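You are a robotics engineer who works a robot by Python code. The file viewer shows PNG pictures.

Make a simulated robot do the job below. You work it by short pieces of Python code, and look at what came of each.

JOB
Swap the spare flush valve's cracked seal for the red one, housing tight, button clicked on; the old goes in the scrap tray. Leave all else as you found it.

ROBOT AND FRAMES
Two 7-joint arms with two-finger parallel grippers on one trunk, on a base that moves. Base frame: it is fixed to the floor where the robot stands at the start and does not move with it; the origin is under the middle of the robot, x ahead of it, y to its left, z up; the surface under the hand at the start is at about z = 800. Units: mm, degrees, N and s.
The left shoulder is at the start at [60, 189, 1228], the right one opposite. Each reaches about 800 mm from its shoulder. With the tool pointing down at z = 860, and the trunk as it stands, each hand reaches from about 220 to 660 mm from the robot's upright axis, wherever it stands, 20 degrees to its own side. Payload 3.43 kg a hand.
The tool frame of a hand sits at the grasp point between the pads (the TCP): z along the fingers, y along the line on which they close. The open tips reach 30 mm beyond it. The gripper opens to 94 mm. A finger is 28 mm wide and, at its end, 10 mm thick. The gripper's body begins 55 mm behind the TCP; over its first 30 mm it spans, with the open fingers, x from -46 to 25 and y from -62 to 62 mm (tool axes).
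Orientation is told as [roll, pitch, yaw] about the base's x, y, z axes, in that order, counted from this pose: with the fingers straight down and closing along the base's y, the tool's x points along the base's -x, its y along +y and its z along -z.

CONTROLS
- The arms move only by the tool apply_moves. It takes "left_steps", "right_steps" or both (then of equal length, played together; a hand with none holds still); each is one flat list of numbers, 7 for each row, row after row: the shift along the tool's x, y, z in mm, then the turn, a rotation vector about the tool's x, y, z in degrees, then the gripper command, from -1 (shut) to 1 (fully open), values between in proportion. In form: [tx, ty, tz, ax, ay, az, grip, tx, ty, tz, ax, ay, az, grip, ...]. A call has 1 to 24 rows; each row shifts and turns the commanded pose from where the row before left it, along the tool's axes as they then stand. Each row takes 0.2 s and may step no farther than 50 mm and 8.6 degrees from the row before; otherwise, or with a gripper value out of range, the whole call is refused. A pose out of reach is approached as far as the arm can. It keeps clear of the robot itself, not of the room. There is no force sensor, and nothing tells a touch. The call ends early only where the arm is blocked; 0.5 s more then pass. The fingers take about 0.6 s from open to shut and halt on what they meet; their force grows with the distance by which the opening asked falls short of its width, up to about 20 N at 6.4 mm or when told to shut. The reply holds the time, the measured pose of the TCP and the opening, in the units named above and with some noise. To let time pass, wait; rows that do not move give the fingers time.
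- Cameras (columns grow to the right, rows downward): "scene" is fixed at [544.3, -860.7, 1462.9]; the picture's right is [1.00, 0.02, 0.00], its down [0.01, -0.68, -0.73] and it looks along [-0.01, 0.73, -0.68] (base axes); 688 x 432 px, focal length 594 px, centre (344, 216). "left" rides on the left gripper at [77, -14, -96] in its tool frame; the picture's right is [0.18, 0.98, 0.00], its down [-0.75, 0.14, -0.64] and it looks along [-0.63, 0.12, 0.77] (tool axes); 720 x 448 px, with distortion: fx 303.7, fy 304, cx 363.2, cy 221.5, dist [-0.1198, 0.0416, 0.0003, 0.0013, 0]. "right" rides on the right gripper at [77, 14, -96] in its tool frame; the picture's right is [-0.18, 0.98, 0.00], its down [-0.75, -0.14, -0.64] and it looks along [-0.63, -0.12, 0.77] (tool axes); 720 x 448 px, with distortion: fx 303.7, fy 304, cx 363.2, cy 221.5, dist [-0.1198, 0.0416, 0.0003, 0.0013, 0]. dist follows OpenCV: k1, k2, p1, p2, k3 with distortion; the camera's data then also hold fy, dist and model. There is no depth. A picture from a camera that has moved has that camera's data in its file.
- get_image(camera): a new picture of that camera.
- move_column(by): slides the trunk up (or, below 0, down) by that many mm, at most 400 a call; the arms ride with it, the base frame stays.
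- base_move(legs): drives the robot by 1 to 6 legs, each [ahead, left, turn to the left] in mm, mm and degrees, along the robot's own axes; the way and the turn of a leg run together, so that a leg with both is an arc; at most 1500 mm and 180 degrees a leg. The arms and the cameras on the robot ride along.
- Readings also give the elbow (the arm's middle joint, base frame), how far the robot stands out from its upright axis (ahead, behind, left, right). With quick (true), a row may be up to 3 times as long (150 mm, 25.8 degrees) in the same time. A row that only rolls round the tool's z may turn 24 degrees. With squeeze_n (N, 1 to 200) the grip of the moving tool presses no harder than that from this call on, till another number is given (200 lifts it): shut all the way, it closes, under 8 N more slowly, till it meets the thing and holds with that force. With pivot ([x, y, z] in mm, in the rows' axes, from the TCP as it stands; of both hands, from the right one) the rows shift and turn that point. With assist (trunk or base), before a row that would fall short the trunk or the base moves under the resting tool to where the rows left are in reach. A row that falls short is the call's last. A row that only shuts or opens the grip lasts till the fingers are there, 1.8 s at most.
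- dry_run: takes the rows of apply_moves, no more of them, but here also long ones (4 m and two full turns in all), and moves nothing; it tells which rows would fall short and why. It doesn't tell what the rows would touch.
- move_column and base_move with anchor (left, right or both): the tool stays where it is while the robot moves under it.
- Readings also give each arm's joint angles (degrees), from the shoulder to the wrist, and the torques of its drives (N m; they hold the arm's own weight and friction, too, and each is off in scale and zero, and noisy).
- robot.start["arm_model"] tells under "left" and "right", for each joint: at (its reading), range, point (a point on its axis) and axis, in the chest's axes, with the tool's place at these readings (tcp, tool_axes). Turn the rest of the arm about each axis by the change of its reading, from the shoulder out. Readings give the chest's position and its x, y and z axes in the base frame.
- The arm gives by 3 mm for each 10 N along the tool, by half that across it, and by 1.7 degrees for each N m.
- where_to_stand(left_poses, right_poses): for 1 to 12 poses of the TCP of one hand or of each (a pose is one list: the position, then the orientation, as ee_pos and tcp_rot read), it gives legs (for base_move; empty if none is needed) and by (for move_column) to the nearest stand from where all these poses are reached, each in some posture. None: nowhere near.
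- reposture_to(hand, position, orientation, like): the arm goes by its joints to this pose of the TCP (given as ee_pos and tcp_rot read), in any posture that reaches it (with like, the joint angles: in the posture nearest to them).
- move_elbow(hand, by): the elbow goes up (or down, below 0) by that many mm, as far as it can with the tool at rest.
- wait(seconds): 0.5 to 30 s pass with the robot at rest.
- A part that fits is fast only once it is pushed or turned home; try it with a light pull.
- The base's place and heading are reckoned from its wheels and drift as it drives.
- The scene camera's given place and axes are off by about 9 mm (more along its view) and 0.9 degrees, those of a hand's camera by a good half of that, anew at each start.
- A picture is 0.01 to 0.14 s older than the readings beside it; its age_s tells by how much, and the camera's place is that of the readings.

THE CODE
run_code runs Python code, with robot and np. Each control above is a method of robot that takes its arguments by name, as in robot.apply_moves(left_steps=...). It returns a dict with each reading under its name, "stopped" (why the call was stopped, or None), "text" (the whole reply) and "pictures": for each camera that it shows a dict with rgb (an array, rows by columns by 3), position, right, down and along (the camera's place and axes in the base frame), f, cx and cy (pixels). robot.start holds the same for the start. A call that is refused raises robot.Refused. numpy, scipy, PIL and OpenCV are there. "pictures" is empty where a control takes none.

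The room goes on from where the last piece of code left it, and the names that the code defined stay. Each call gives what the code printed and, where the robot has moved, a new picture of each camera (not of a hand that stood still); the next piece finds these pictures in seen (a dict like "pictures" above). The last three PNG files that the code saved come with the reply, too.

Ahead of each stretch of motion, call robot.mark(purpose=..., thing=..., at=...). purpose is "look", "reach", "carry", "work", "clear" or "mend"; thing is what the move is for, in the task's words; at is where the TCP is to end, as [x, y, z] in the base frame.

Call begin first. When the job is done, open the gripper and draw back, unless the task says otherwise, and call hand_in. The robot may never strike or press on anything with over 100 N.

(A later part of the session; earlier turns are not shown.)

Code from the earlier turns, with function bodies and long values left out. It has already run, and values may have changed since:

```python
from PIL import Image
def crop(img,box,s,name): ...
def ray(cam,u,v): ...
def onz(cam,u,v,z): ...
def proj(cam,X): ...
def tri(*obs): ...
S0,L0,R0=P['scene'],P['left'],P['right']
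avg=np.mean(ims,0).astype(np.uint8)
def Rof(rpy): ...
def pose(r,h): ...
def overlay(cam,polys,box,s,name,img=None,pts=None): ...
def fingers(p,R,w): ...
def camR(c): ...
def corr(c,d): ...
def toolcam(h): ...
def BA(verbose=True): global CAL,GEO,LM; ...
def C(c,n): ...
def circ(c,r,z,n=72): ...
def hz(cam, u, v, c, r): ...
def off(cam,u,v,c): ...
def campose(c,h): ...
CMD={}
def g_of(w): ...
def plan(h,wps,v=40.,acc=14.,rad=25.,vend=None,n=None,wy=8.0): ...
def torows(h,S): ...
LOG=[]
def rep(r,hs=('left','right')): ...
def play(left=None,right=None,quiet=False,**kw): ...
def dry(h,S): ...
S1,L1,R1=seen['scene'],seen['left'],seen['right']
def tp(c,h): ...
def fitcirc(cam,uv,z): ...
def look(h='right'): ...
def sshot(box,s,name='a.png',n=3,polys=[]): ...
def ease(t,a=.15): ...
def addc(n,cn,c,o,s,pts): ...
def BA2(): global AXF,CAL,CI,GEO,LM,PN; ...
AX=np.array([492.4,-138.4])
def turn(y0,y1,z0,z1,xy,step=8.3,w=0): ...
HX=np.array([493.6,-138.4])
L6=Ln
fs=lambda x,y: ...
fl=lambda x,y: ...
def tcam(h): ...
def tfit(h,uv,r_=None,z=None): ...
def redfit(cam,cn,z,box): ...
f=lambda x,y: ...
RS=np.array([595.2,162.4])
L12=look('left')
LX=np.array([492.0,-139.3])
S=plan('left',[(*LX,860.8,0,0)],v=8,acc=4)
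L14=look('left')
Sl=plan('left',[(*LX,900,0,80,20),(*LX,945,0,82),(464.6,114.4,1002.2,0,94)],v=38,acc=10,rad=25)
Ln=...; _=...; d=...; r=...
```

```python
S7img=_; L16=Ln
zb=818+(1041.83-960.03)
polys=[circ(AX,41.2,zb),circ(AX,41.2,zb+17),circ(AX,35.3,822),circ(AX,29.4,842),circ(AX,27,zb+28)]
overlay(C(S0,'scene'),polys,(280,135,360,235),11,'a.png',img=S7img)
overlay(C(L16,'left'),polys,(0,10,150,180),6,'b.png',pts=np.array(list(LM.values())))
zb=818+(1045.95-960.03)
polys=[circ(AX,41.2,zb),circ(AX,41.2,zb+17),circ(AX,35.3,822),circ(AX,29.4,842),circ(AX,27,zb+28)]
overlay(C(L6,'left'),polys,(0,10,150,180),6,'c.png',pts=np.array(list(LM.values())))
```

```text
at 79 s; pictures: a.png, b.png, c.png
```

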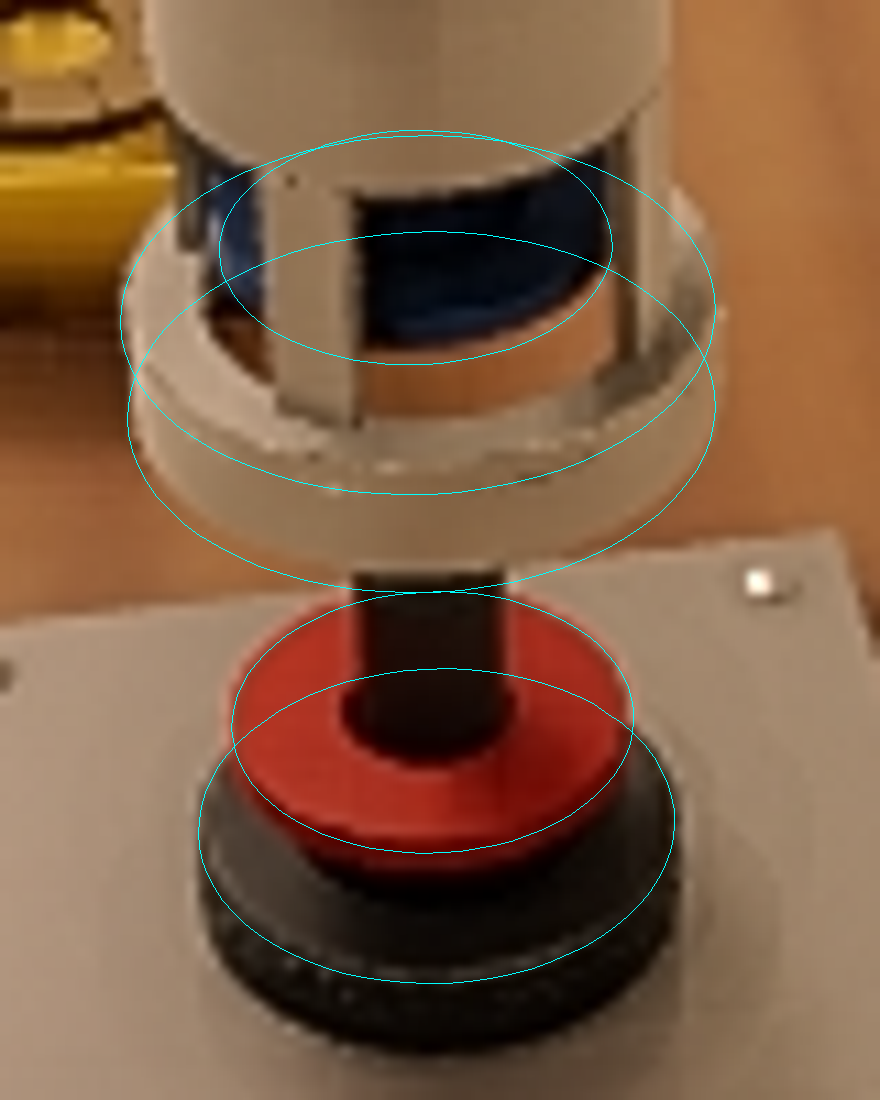

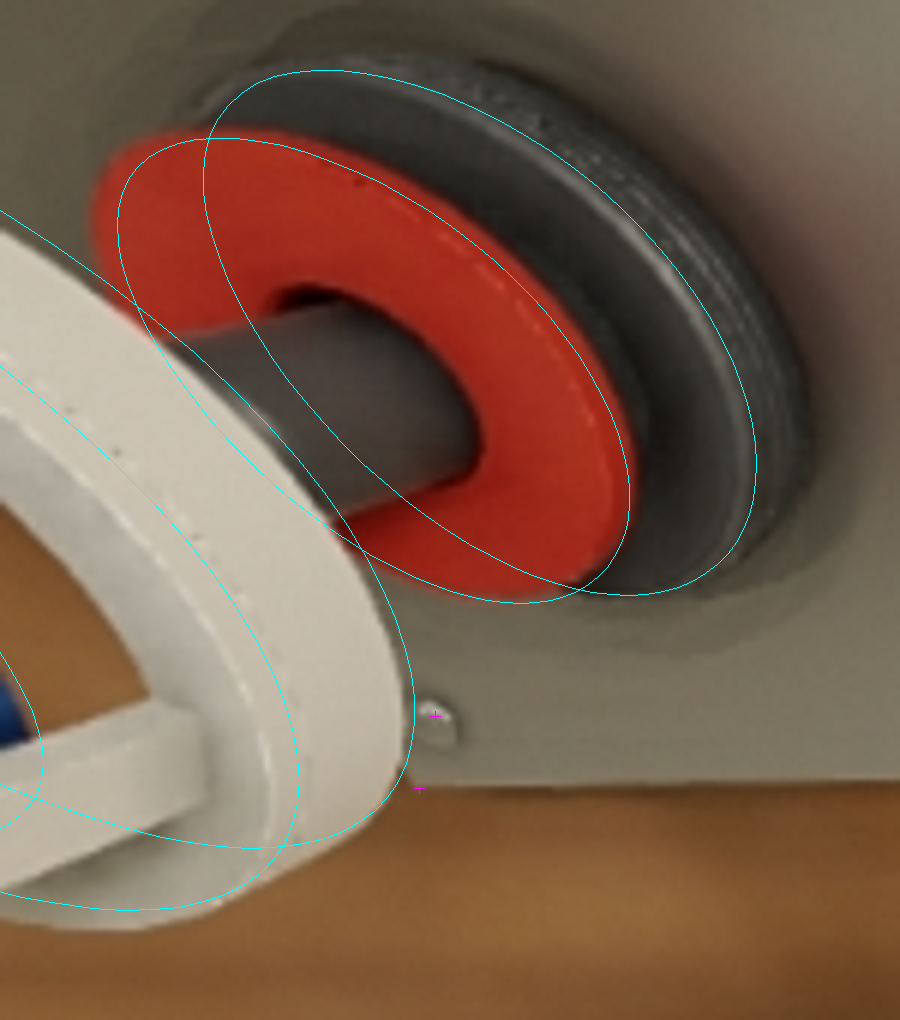

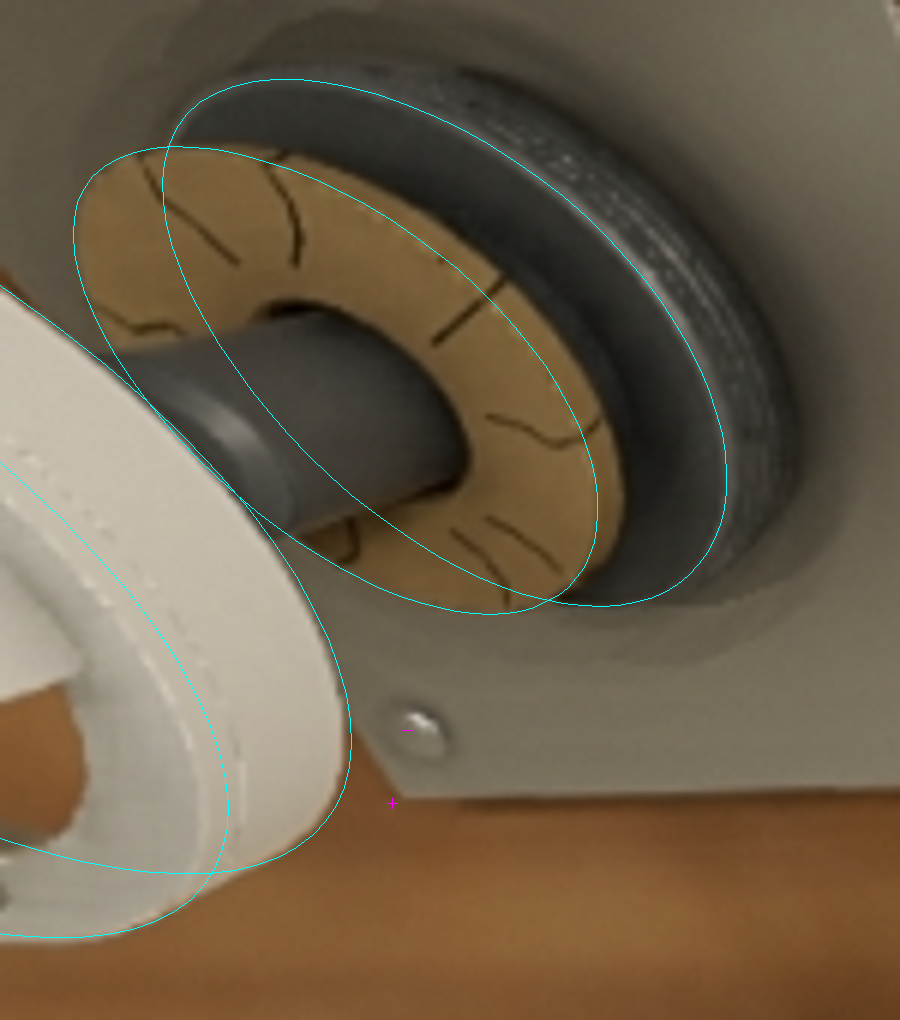

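```python
HY=np.array([493.1,-138.4])
S=plan('right',[(*HY,995,170,0,16),(*HY,972,170,0,6)],acc=5)
r=play(right=S); R8=look()
_=sshot((260,60,380,250),6)
Ln=robot.get_image(camera='left')['pictures']['left']; crop(Ln['rgb'],(0,0,200,180),5,'c.png')
```

```text
right: cmd [ 493.1 -138.4  972. ] yaw 170.0 | meas [492.3, -137.5, 973.5] rot [0.0, 0.1, 169.8] w 69.0
    q [-6.8, 41.4, 21.4, 85.7, -0.1, 31.5, -163.0] tau [-0.07, -15.25, -9.32, -4.05, 0.05, -0.04, 0.0]
  t 81.4 stopped None chest [2.1, -0.2, 1229.8] base [1.6, 0.6, 0.2]
   true right [ 491.91 -137.16  972.24] [  0.12   0.1  169.9 ]
at 81 s; pictures: scene, right, a.png, c.png
```

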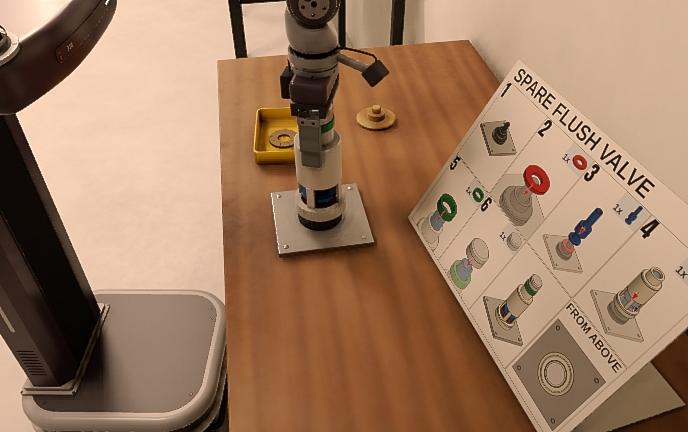

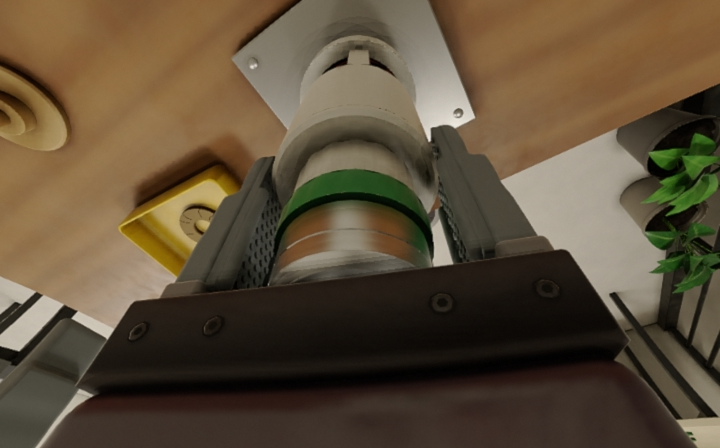

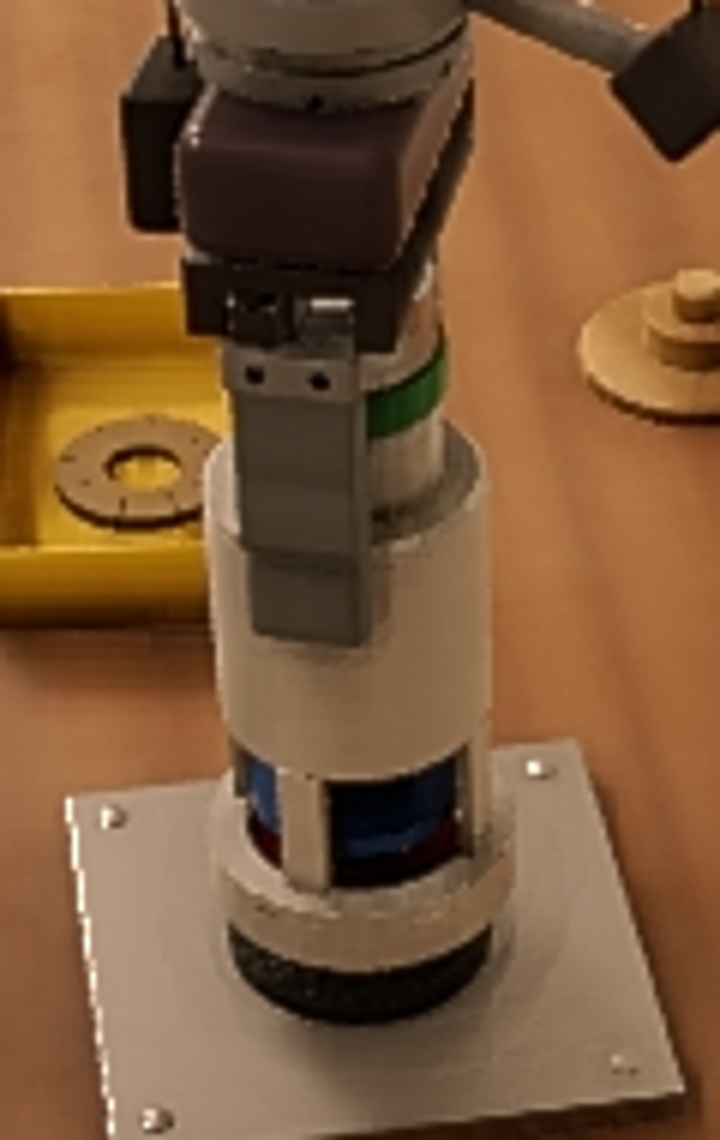

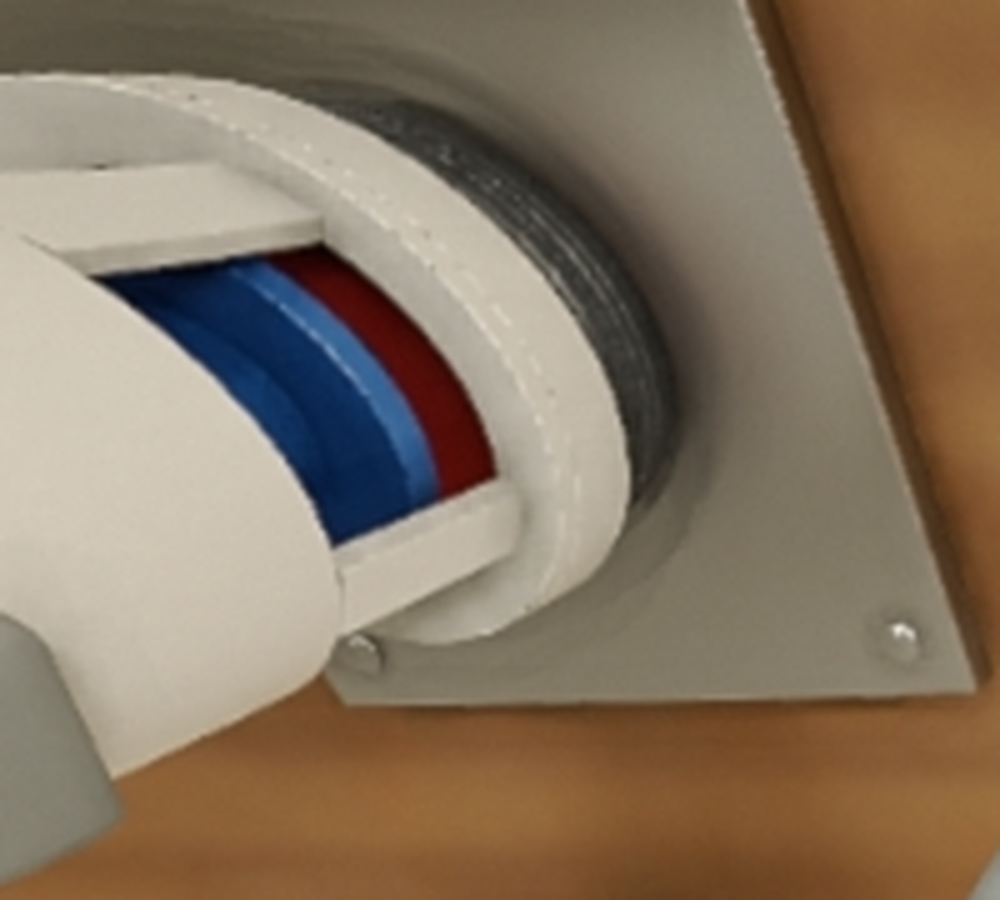

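```python
S8img=_; L17=Ln
box=(285,185,355,240)
a=Image.new('RGB',(1400,1100))
zb=818+(972.24-960.03)
polys=[circ(AX,41.2,zb+2),circ(AX,41.2,zb+19),circ(AX,35.3,810)]
a.paste(overlay(C(S0,'scene'),polys,box,10,None,img=S8img),(0,0))
a.paste(overlay(C(S0,'scene'),[circ(AX,41.2,810),circ(AX,41.2,827)],box,10,None,img=avg),(700,0))
a.paste(overlay(C(L17,'left'),polys,(0,10,175,147),4,None,pts=np.array(list(LM.values()))),(0,550))
a.paste(overlay(C(L1,'left'),[circ(AX,41.2,810),circ(AX,41.2,827)],(0,10,175,147),4,None,pts=np.array(list(LM.values()))),(700,550))
a.save('a.png')
# plate screws in the right picture against the two unscrewing pictures at the same wrist angle
E=[l for l in LOG]
overlay(C(R8,'right'),polys,(225,0,485,150),5,'b.png',pts=np.array(list(LM.values())))
```

```text
at 81 s; pictures: a.png, b.png
```

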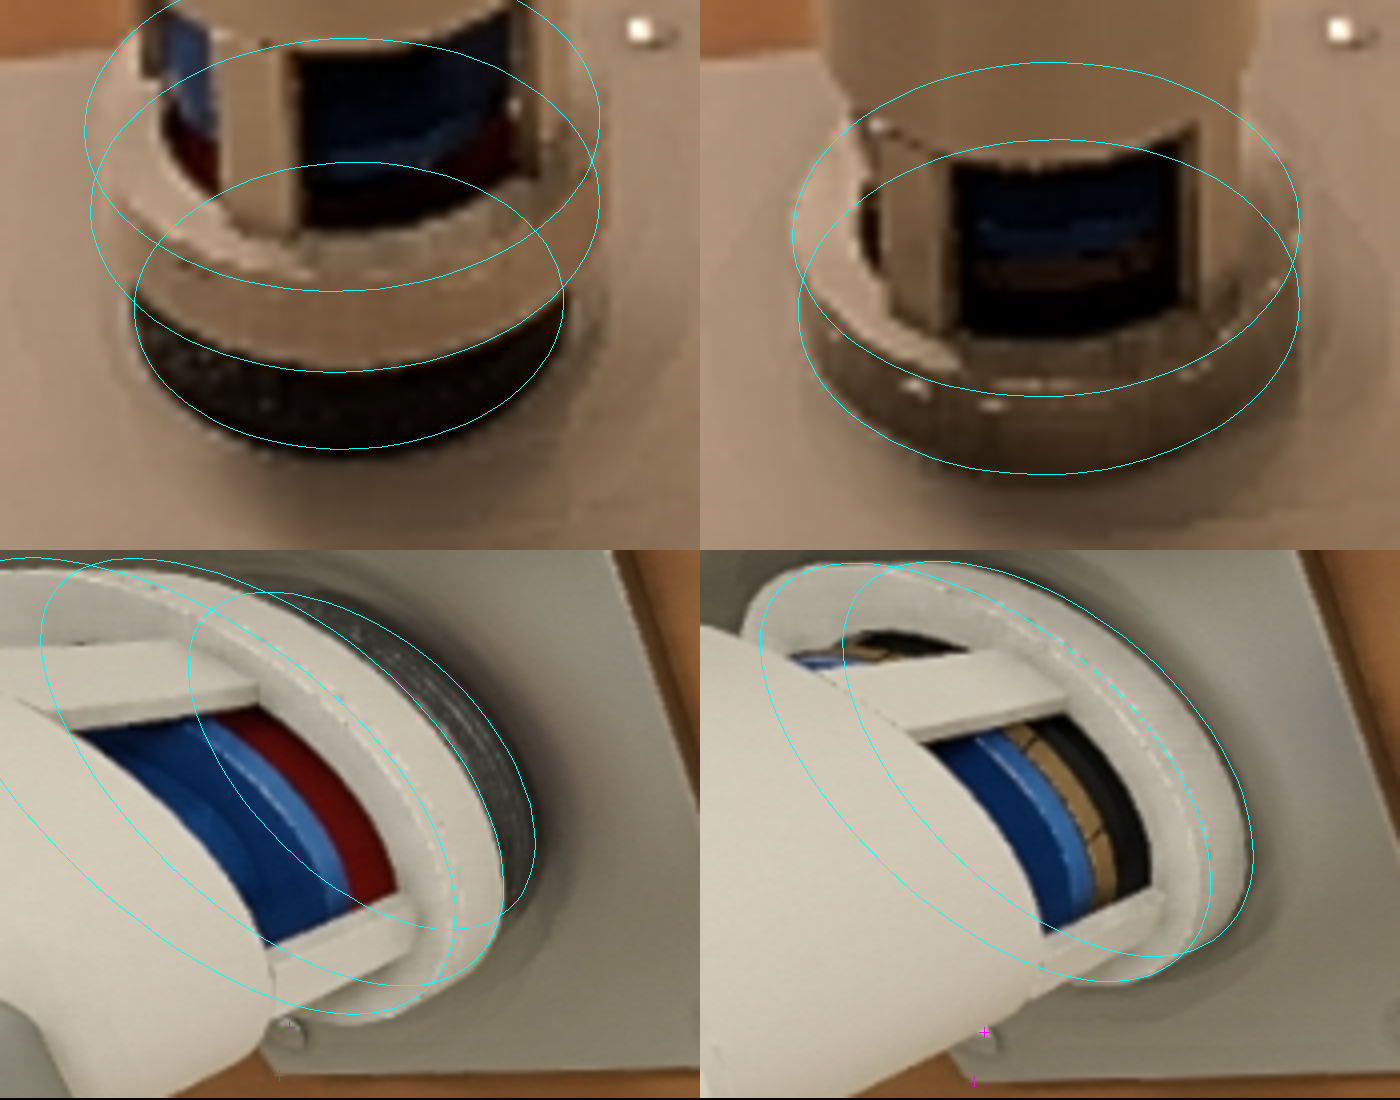

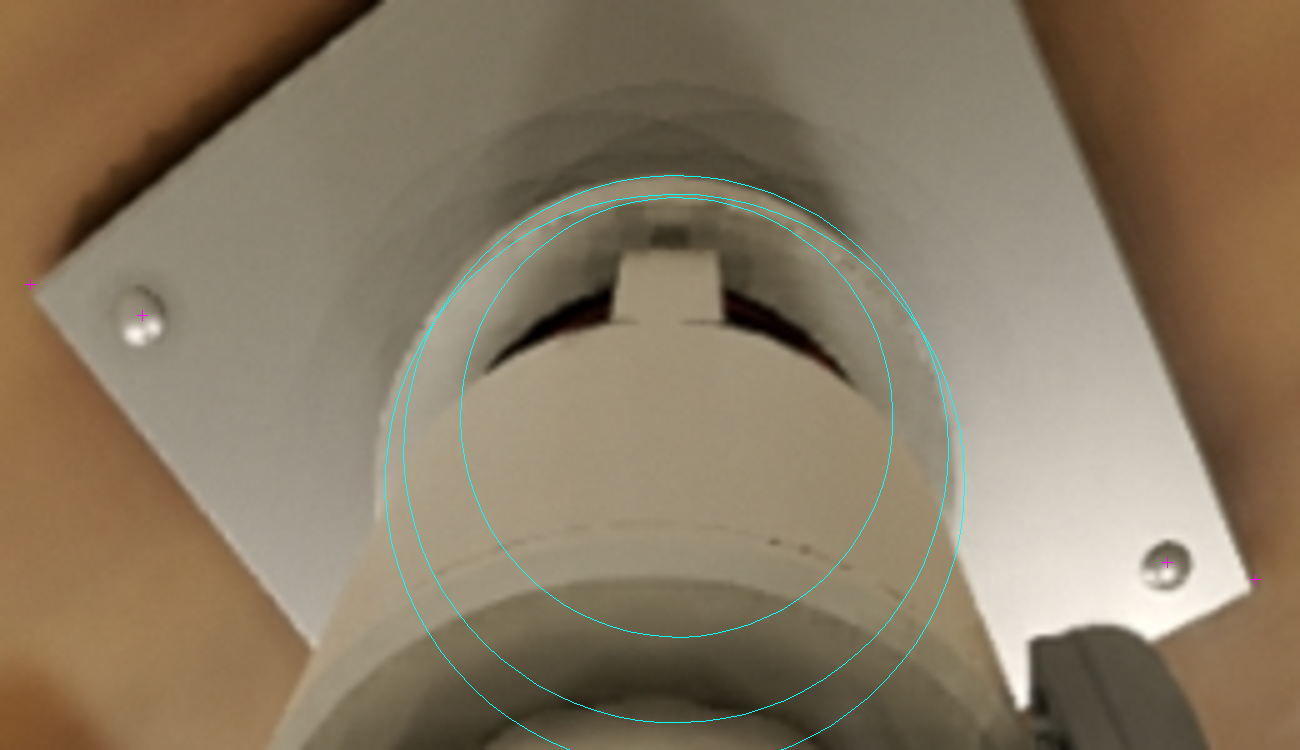

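```python
HC=np.array([493.1,-139.6])
def orb(yaw,e): 
    return HC-e*np.array([-np.cos(np.radians(yaw)),-np.sin(np.radians(yaw))])
q=orb(170,1.5); print(q)
S=[[*q,969,170,0],[*q,965.5,170,0],[*q,962,170,0],[*q,959,170,0],[*q,956,170,0],[*q,954,170,0],[*q,953.3,170,0]]
r=play(right=S); R9=look()
_=sshot((260,60,380,250),6)
Ln=robot.get_image(camera='left')['pictures']['left']; crop(Ln['rgb'],(0,0,200,180),5,'c.png')
```

```text
[ 491.62 -139.34]
right: cmd [ 491.62 -139.34  953.3 ] yaw 170.0 | meas [492.4, -138.4, 957.6] rot [0.0, 0.3, 169.9] w 69.0
    q [-6.8, 43.2, 22.2, 84.9, -0.1, 29.5, -163.1] tau [-0.22, -11.12, -6.86, -2.71, 0.09, 0.35, 0.01]
  t 83.0 stopped None chest [1.9, -0.1, 1229.9] base [1.6, 0.6, 0.2]
   true right [ 490.61 -138.29  956.5 ] [  0.12   0.2  170.05]
at 83 s; pictures: scene, right, a.png, c.png
```

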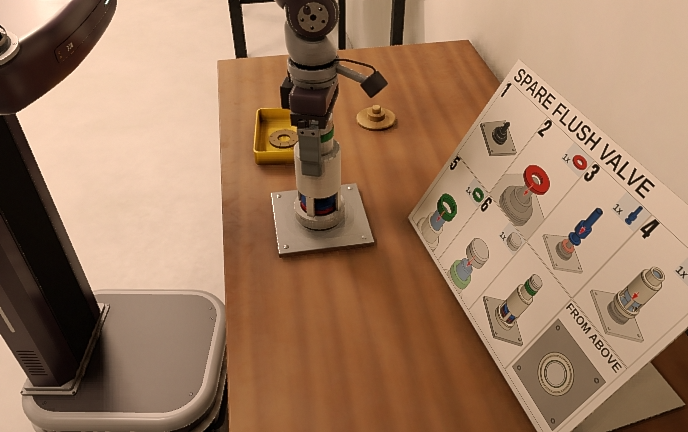

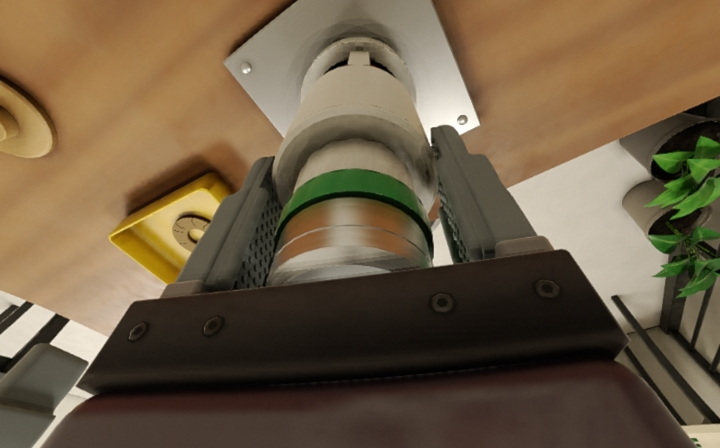

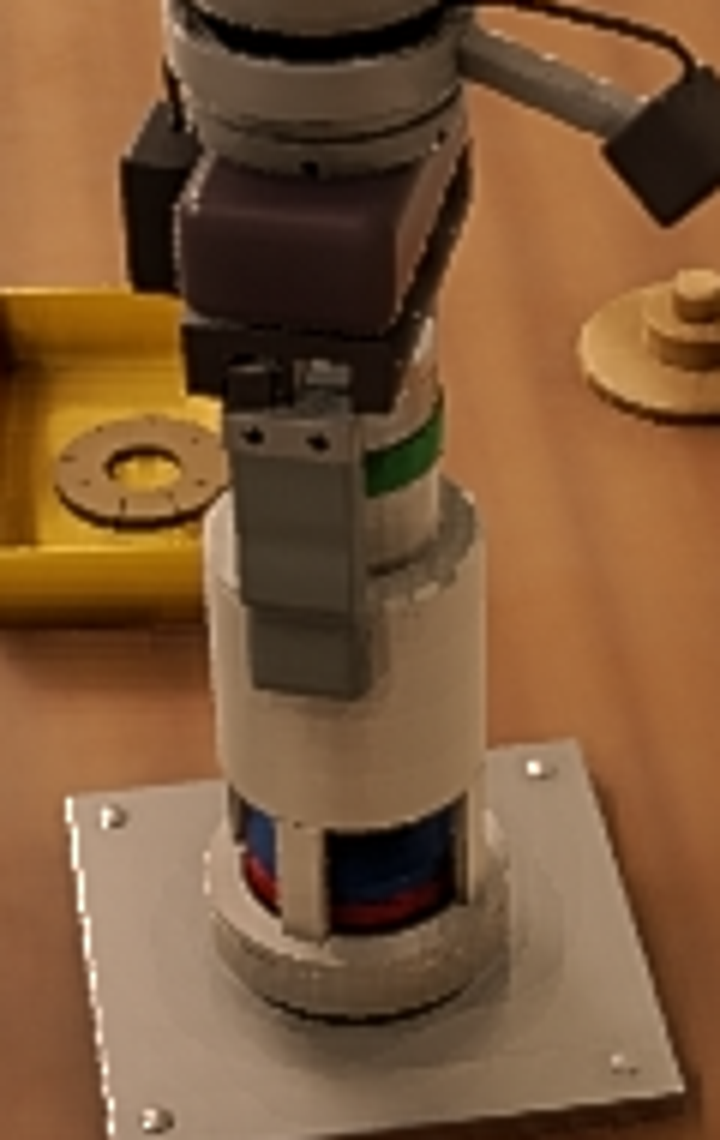

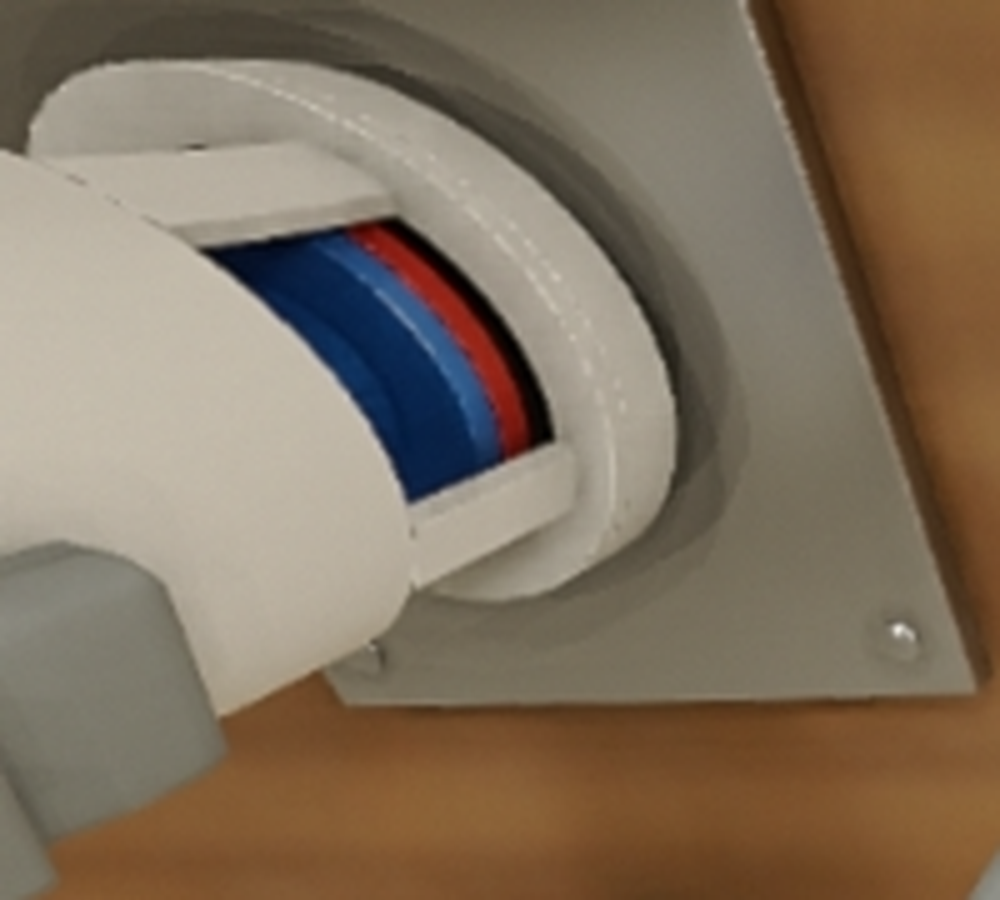

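```python
robot.mark(purpose='work',thing='housing',at=[HC[0],HC[1],951])
S=turn(170,-156,953.3,951.2,HC)
for s_ in S: s_[:2]=orb(s_[3],1.3)
print(len(S))
r=play(right=S[:21]); c=look()
r=play(right=S[21:]); c=look()
_=sshot((260,60,380,250),6)
Ln=robot.get_image(camera='left')['pictures']['left']; crop(Ln['rgb'],(0,0,200,180),5,'c.png')
```

```text
42
right: cmd [ 494.39 -139.44  952.25] yaw 7.0 | meas [491.5, -138.7, 956.0] rot [0.0, 0.2, 7.5] w 69.0
    q [-6.7, 43.4, 23.1, 83.2, 0.0, 30.4, -0.7] tau [-0.15, -11.42, -7.9, -4.36, 0.11, -0.61, 0.08]
  t 87.6 stopped None chest [1.1, 0.1, 1230.5] base [1.6, 0.6, 0.2]
   true right [ 493.71 -137.13  954.58] [-0.07  0.25  7.44]
right: cmd [ 491.91 -140.13  951.2 ] yaw -156.0 | meas [491.4, -138.3, 954.1] rot [-0.1, 0.3, -155.8] w 68.9
    q [-6.7, 42.5, 24.5, 83.1, 0.2, 29.5, 162.4] tau [-0.14, -11.68, -6.42, -2.26, 0.18, 0.18, 0.05]
  t 92.0 stopped None chest [2.2, -1.7, 1228.8] base [1.6, 0.6, 0.2]
   true right [ 492.12 -140.49  952.45] [  -0.03    0.34 -155.84]
at 92 s; pictures: scene, right, a.png, c.png
```

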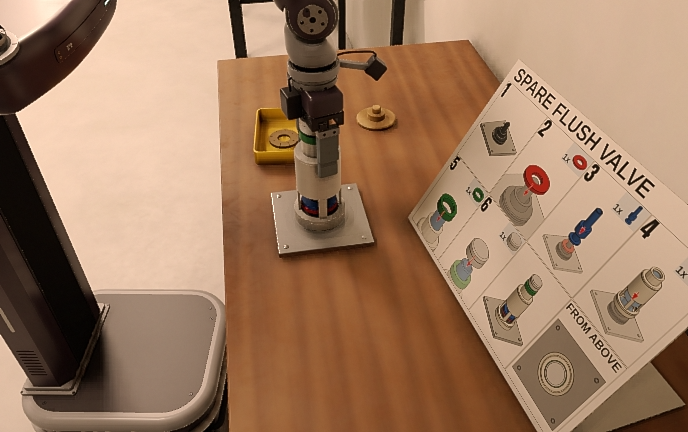

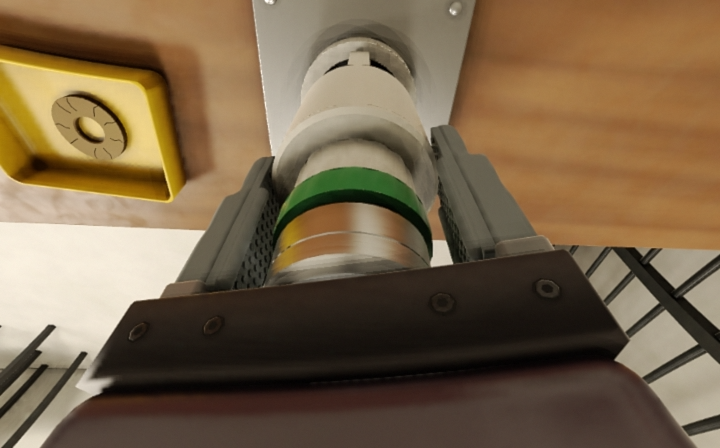

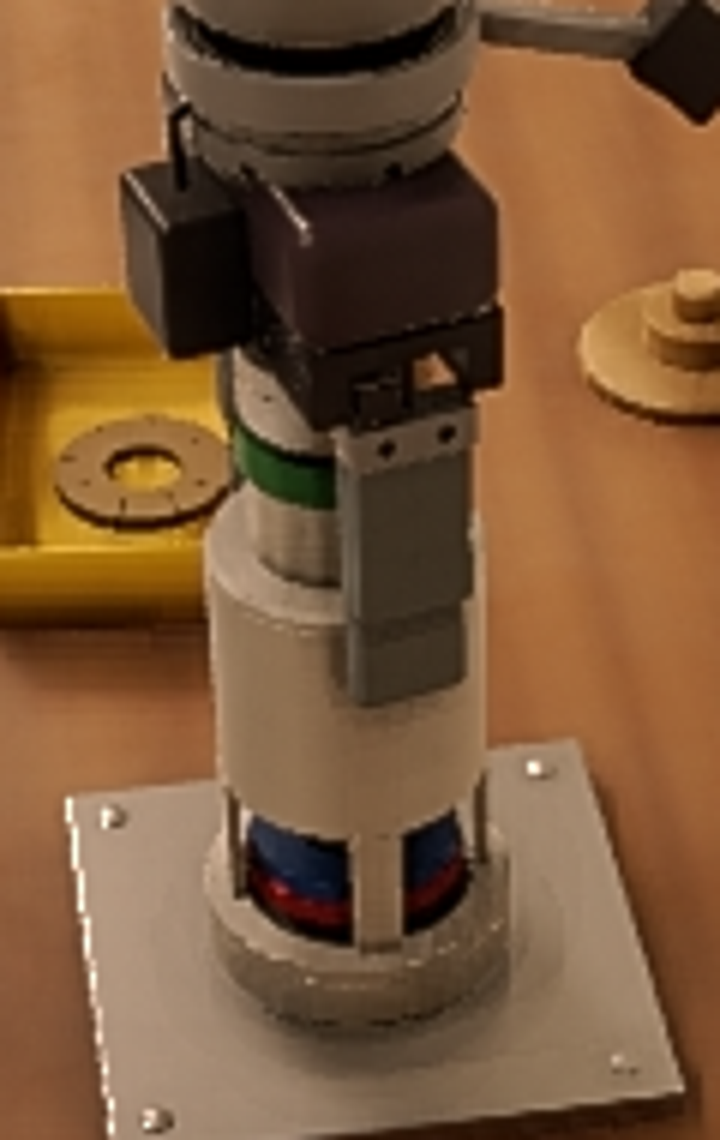

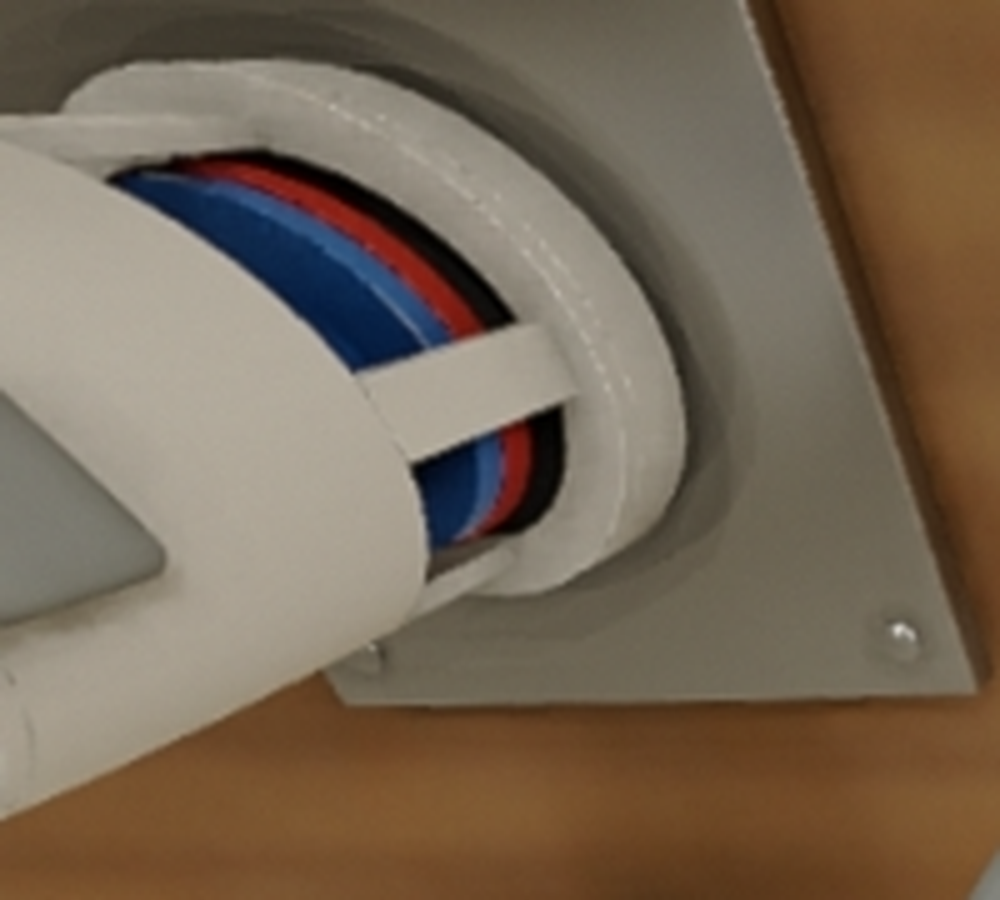

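```python
q=CMD['right']['p'][:2]
S=[[*q,953,-156,0],[*q,953,-156,84],[*HC,955,-153,84]]
ys=-153+np.cumsum([12,20]+[23.7]*11+[20,10])
S+=[[*HC,955,y,84] for y in ys]
y=ys[-1]; print(y)
S+=[[*HC,955,y,0]]
r=play(right=S); c=look()
S=turn(y,-156,955,951.6,HC)
r=play(right=S[:21]); c=look()
r=play(right=S[21:]); c=look()
_=sshot((260,60,380,250),6)
Ln=robot.get_image(camera='left')['pictures']['left']; crop(Ln['rgb'],(0,0,200,180),5,'c.png')
```

```text
169.69999999999993
right: cmd [ 493.1 -139.6  955. ] yaw 169.7 | meas [492.4, -138.1, 954.9] rot [0.1, 0.1, 169.9] w 69.6
    q [-6.7, 41.7, 26.2, 81.7, 0.0, 30.3, -163.1] tau [0.17, -14.01, -9.22, -4.24, 0.0, 0.24, 0.01]
  t 97.0 stopped None chest [2.7, -1.7, 1228.8] base [1.6, 0.6, 0.2]
   true right [ 492.08 -138.91  955.96] [  0.02   0.1  169.83]
right: cmd [ 493.1 -139.6  953.3] yaw 6.8 | meas [490.7, -138.5, 953.7] rot [0.0, 0.1, 6.8] w 69.6
    q [-6.7, 43.3, 24.2, 82.7, 0.0, 29.8, 0.0] tau [0.3, -13.81, -9.03, -4.42, 0.13, -0.43, 0.05]
  t 101.6 stopped None chest [2.6, 0.7, 1233.5] base [1.6, 0.6, 0.2]
   true right [ 491.66 -137.97  952.98] [0.05 0.23 6.68]
right: cmd [ 493.1 -139.6  951.6] yaw -156.0 | meas [492.5, -137.3, 953.2] rot [-0.1, 0.1, -155.8] w 69.6
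    q [-6.6, 43.1, 25.1, 82.1, 0.2, 29.5, 162.3] tau [1.09, -12.12, -7.49, -3.25, -0.21, 0.07, 0.05]
  t 106.0 stopped None chest [2.1, 1.2, 1232.5] base [1.6, 0.6, 0.2]
   true right [ 492.07 -138.81  952.07] [  -0.1     0.27 -155.78]
at 106 s; pictures: scene, a.png, c.png
```

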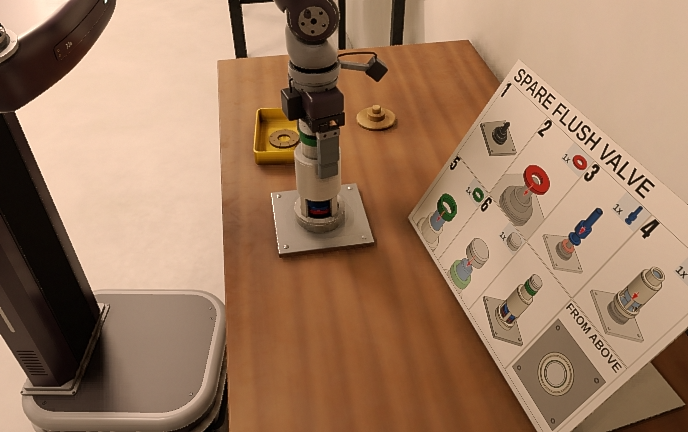

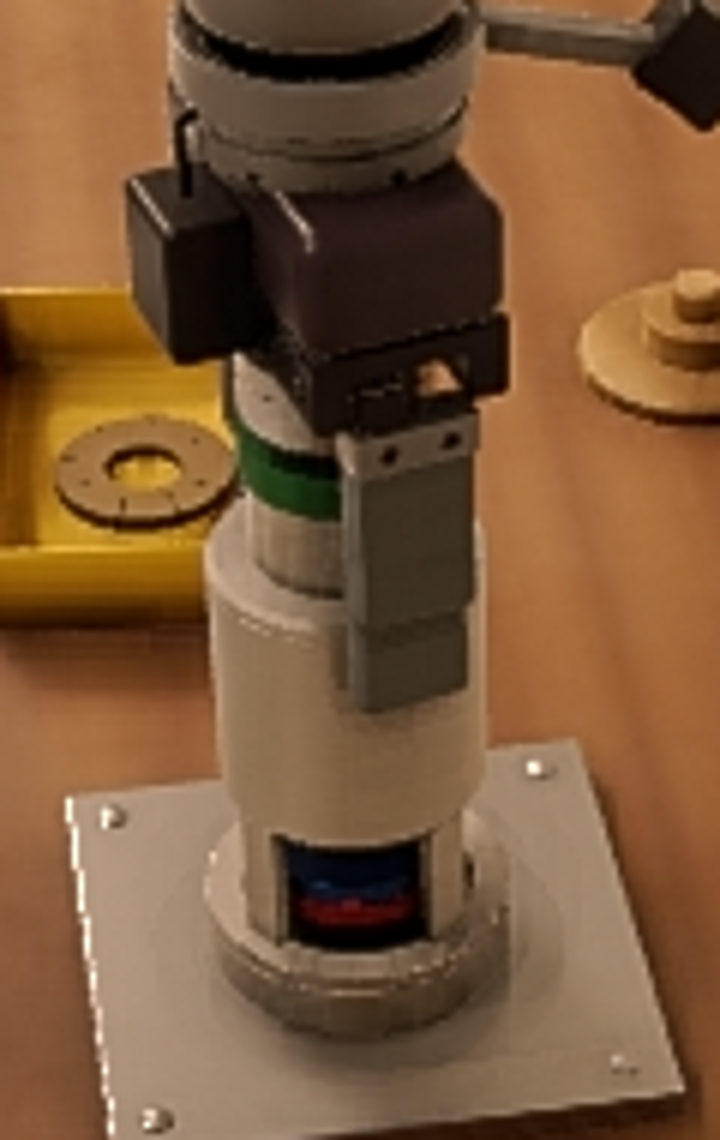

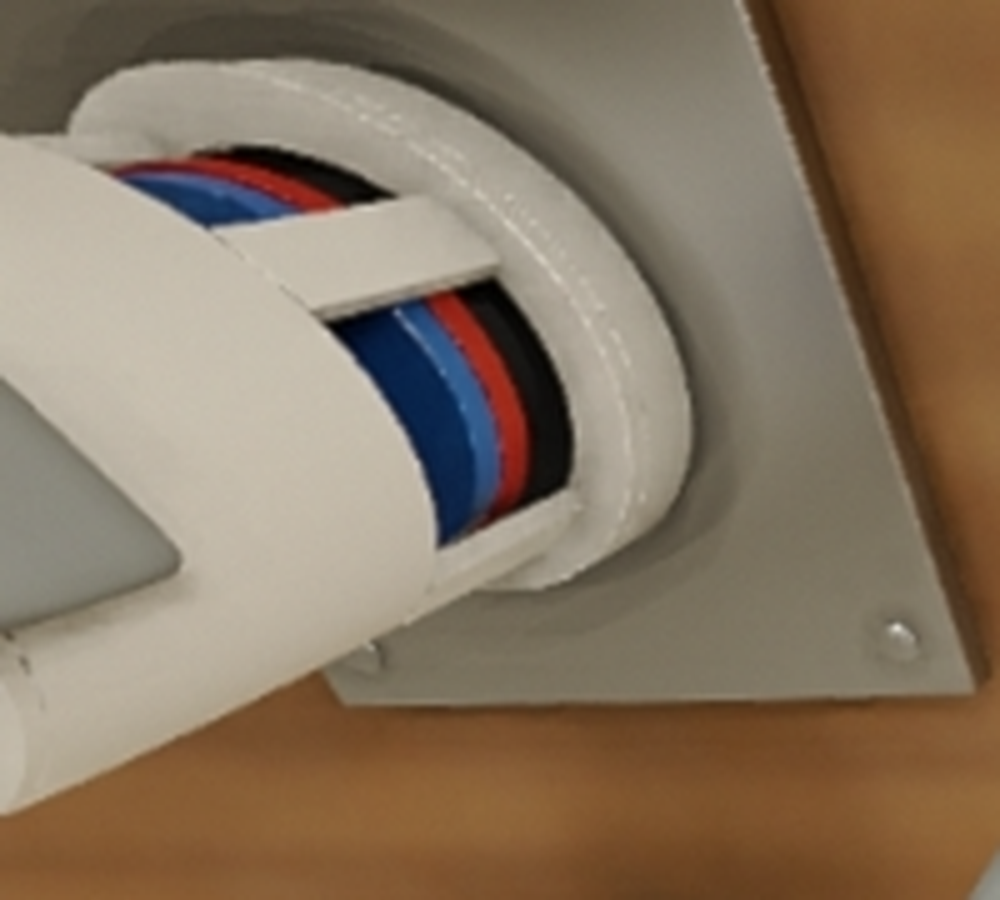

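```python
S=[[*HC,953,-156,0],[*HC,953,-156,84],[*HC,953.5,-153,84]]
ys=-153+np.cumsum([12,20]+[23]*4+[19,10])
S+=[[*HC,953.5,y,84] for y in ys]
y=ys[-1]; print(y)
S+=[[*HC,953.5,y,0]]
r=play(right=S); Ra=look()
S=turn(y,y-62,953.5,952.8,HC,step=7)
r=play(right=S); Rb=look()
a=Image.new('RGB',(1400,600))
for i,c in enumerate((Ra,Rb)): a.paste(overlay(c,[],(290,20,430,140),5,None),(700*i,0))
a.save('b.png')
Ln=robot.get_image(camera='left')['pictures']['left']; crop(Ln['rgb'],(0,0,200,180),5,'c.png')
```

```text
0
right: cmd [ 493.1 -139.6  953.5] yaw 0.0 | meas [492.2, -137.4, 953.4] rot [0.0, -0.1, 0.4] w 69.5
    q [-6.7, 42.6, 25.8, 81.7, 0.0, 29.7, 6.3] tau [0.0, -14.56, -9.33, -4.16, 0.03, 0.06, -0.03]
  t 109.6 stopped None chest [3.3, 0.2, 1232.8] base [1.6, 0.6, 0.2]
   true right [ 493.53 -136.71  952.05] [0.05 0.03 0.37]
right: cmd [ 493.1 -139.6  952.8] yaw -62.0 | meas [492.1, -137.5, 952.9] rot [0.0, 0.0, -61.4] w 69.5
    q [-6.8, 42.5, 26.2, 81.5, -0.1, 29.7, 68.3] tau [0.15, -14.78, -9.15, -3.91, 0.26, 0.03, 0.32]
  t 112.1 stopped None chest [3.4, 0.1, 1232.8] base [1.6, 0.6, 0.2]
   true right [ 493.11 -138.4   952.35] [  0.01   0.04 -61.39]
at 112 s; pictures: scene, right, b.png, c.png
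```

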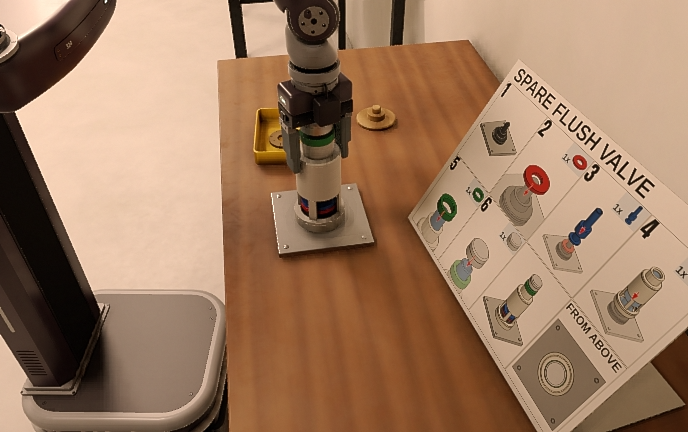

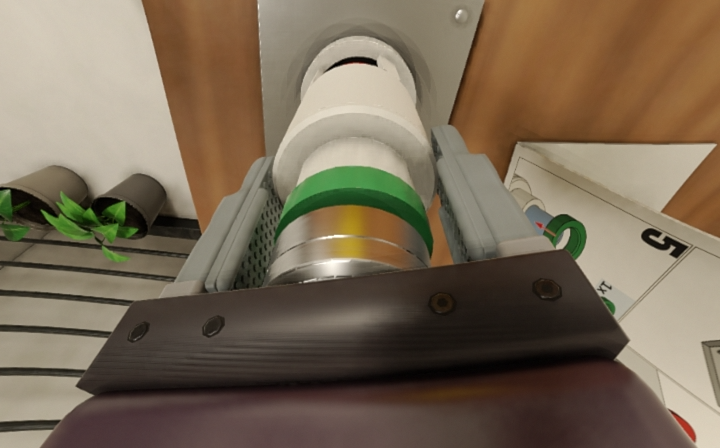

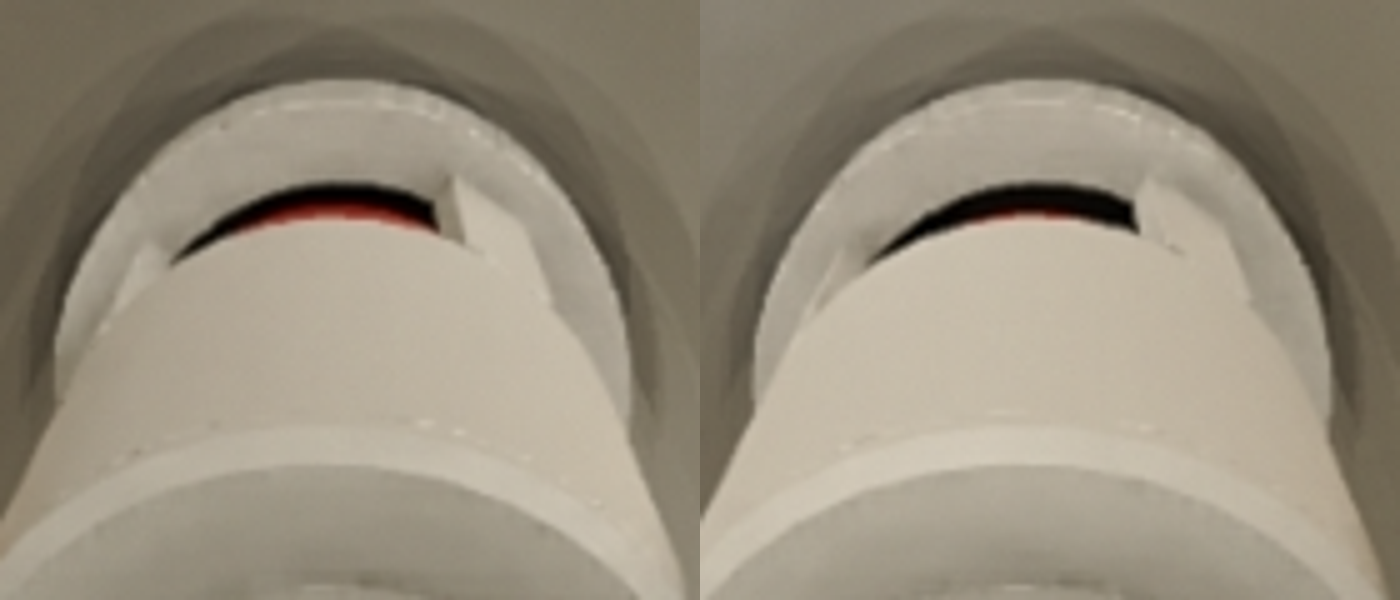

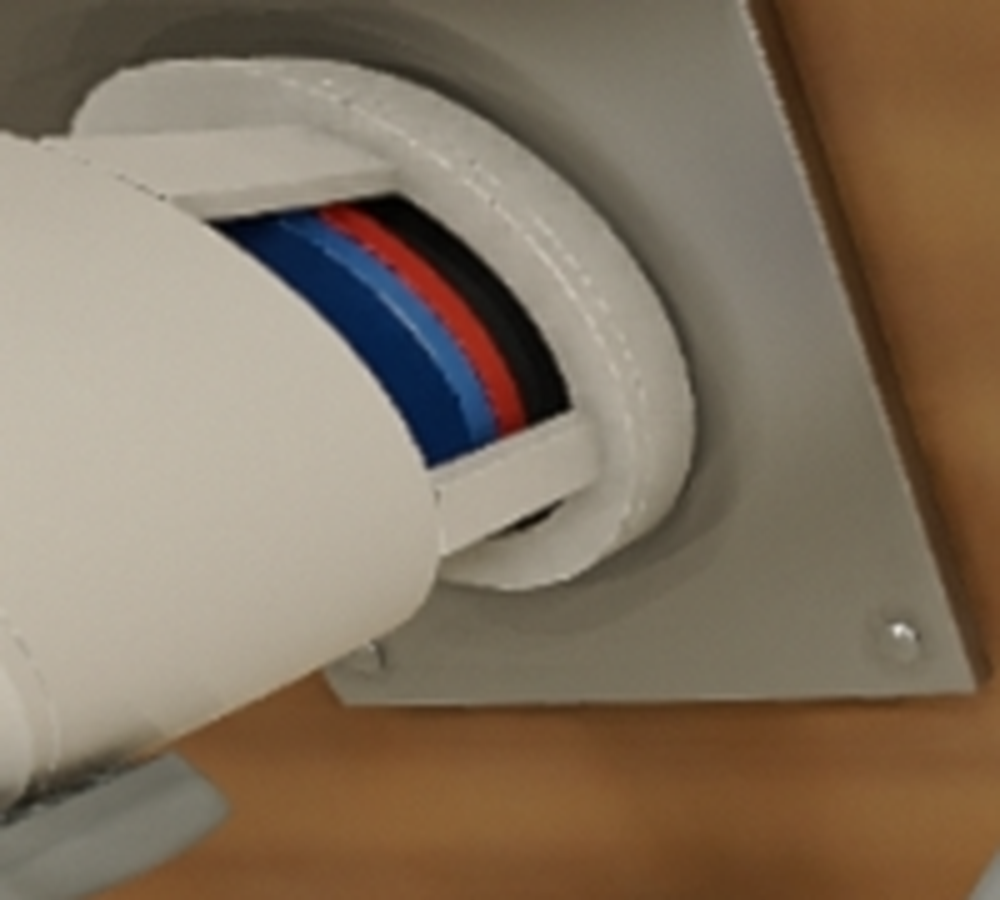

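```python
S=[[*HC,952.7,y,0] for y in (-65,-70,-75,-79,-81)]
r=play(right=S); Rc_=look()
a=Image.new('RGB',(1400,600))
for i,c in enumerate((Rb,Rc_)): a.paste(overlay(c,[],(290,20,430,140),5,None),(700*i,0))
a.save('b.png')
Ln=robot.get_image(camera='left')['pictures']['left']; crop(Ln['rgb'],(0,0,200,180),5,'c.png')
```

```text
right: cmd [ 493.1 -139.6  952.7] yaw -81.0 | meas [492.2, -139.0, 952.0] rot [-0.1, 0.0, -79.3] w 68.1
    q [-6.6, 42.6, 26.2, 81.3, 0.1, 30.0, 85.8] tau [0.21, -14.62, -9.65, -4.36, 0.72, -0.18, 0.86]
  t 113.3 stopped None chest [3.2, -0.1, 1232.8] base [1.6, 0.6, 0.2]
   true right [ 493.51 -140.14  950.68] [ -0.03   0.09 -79.24]
at 113 s; pictures: scene, right, b.png, c.png
```

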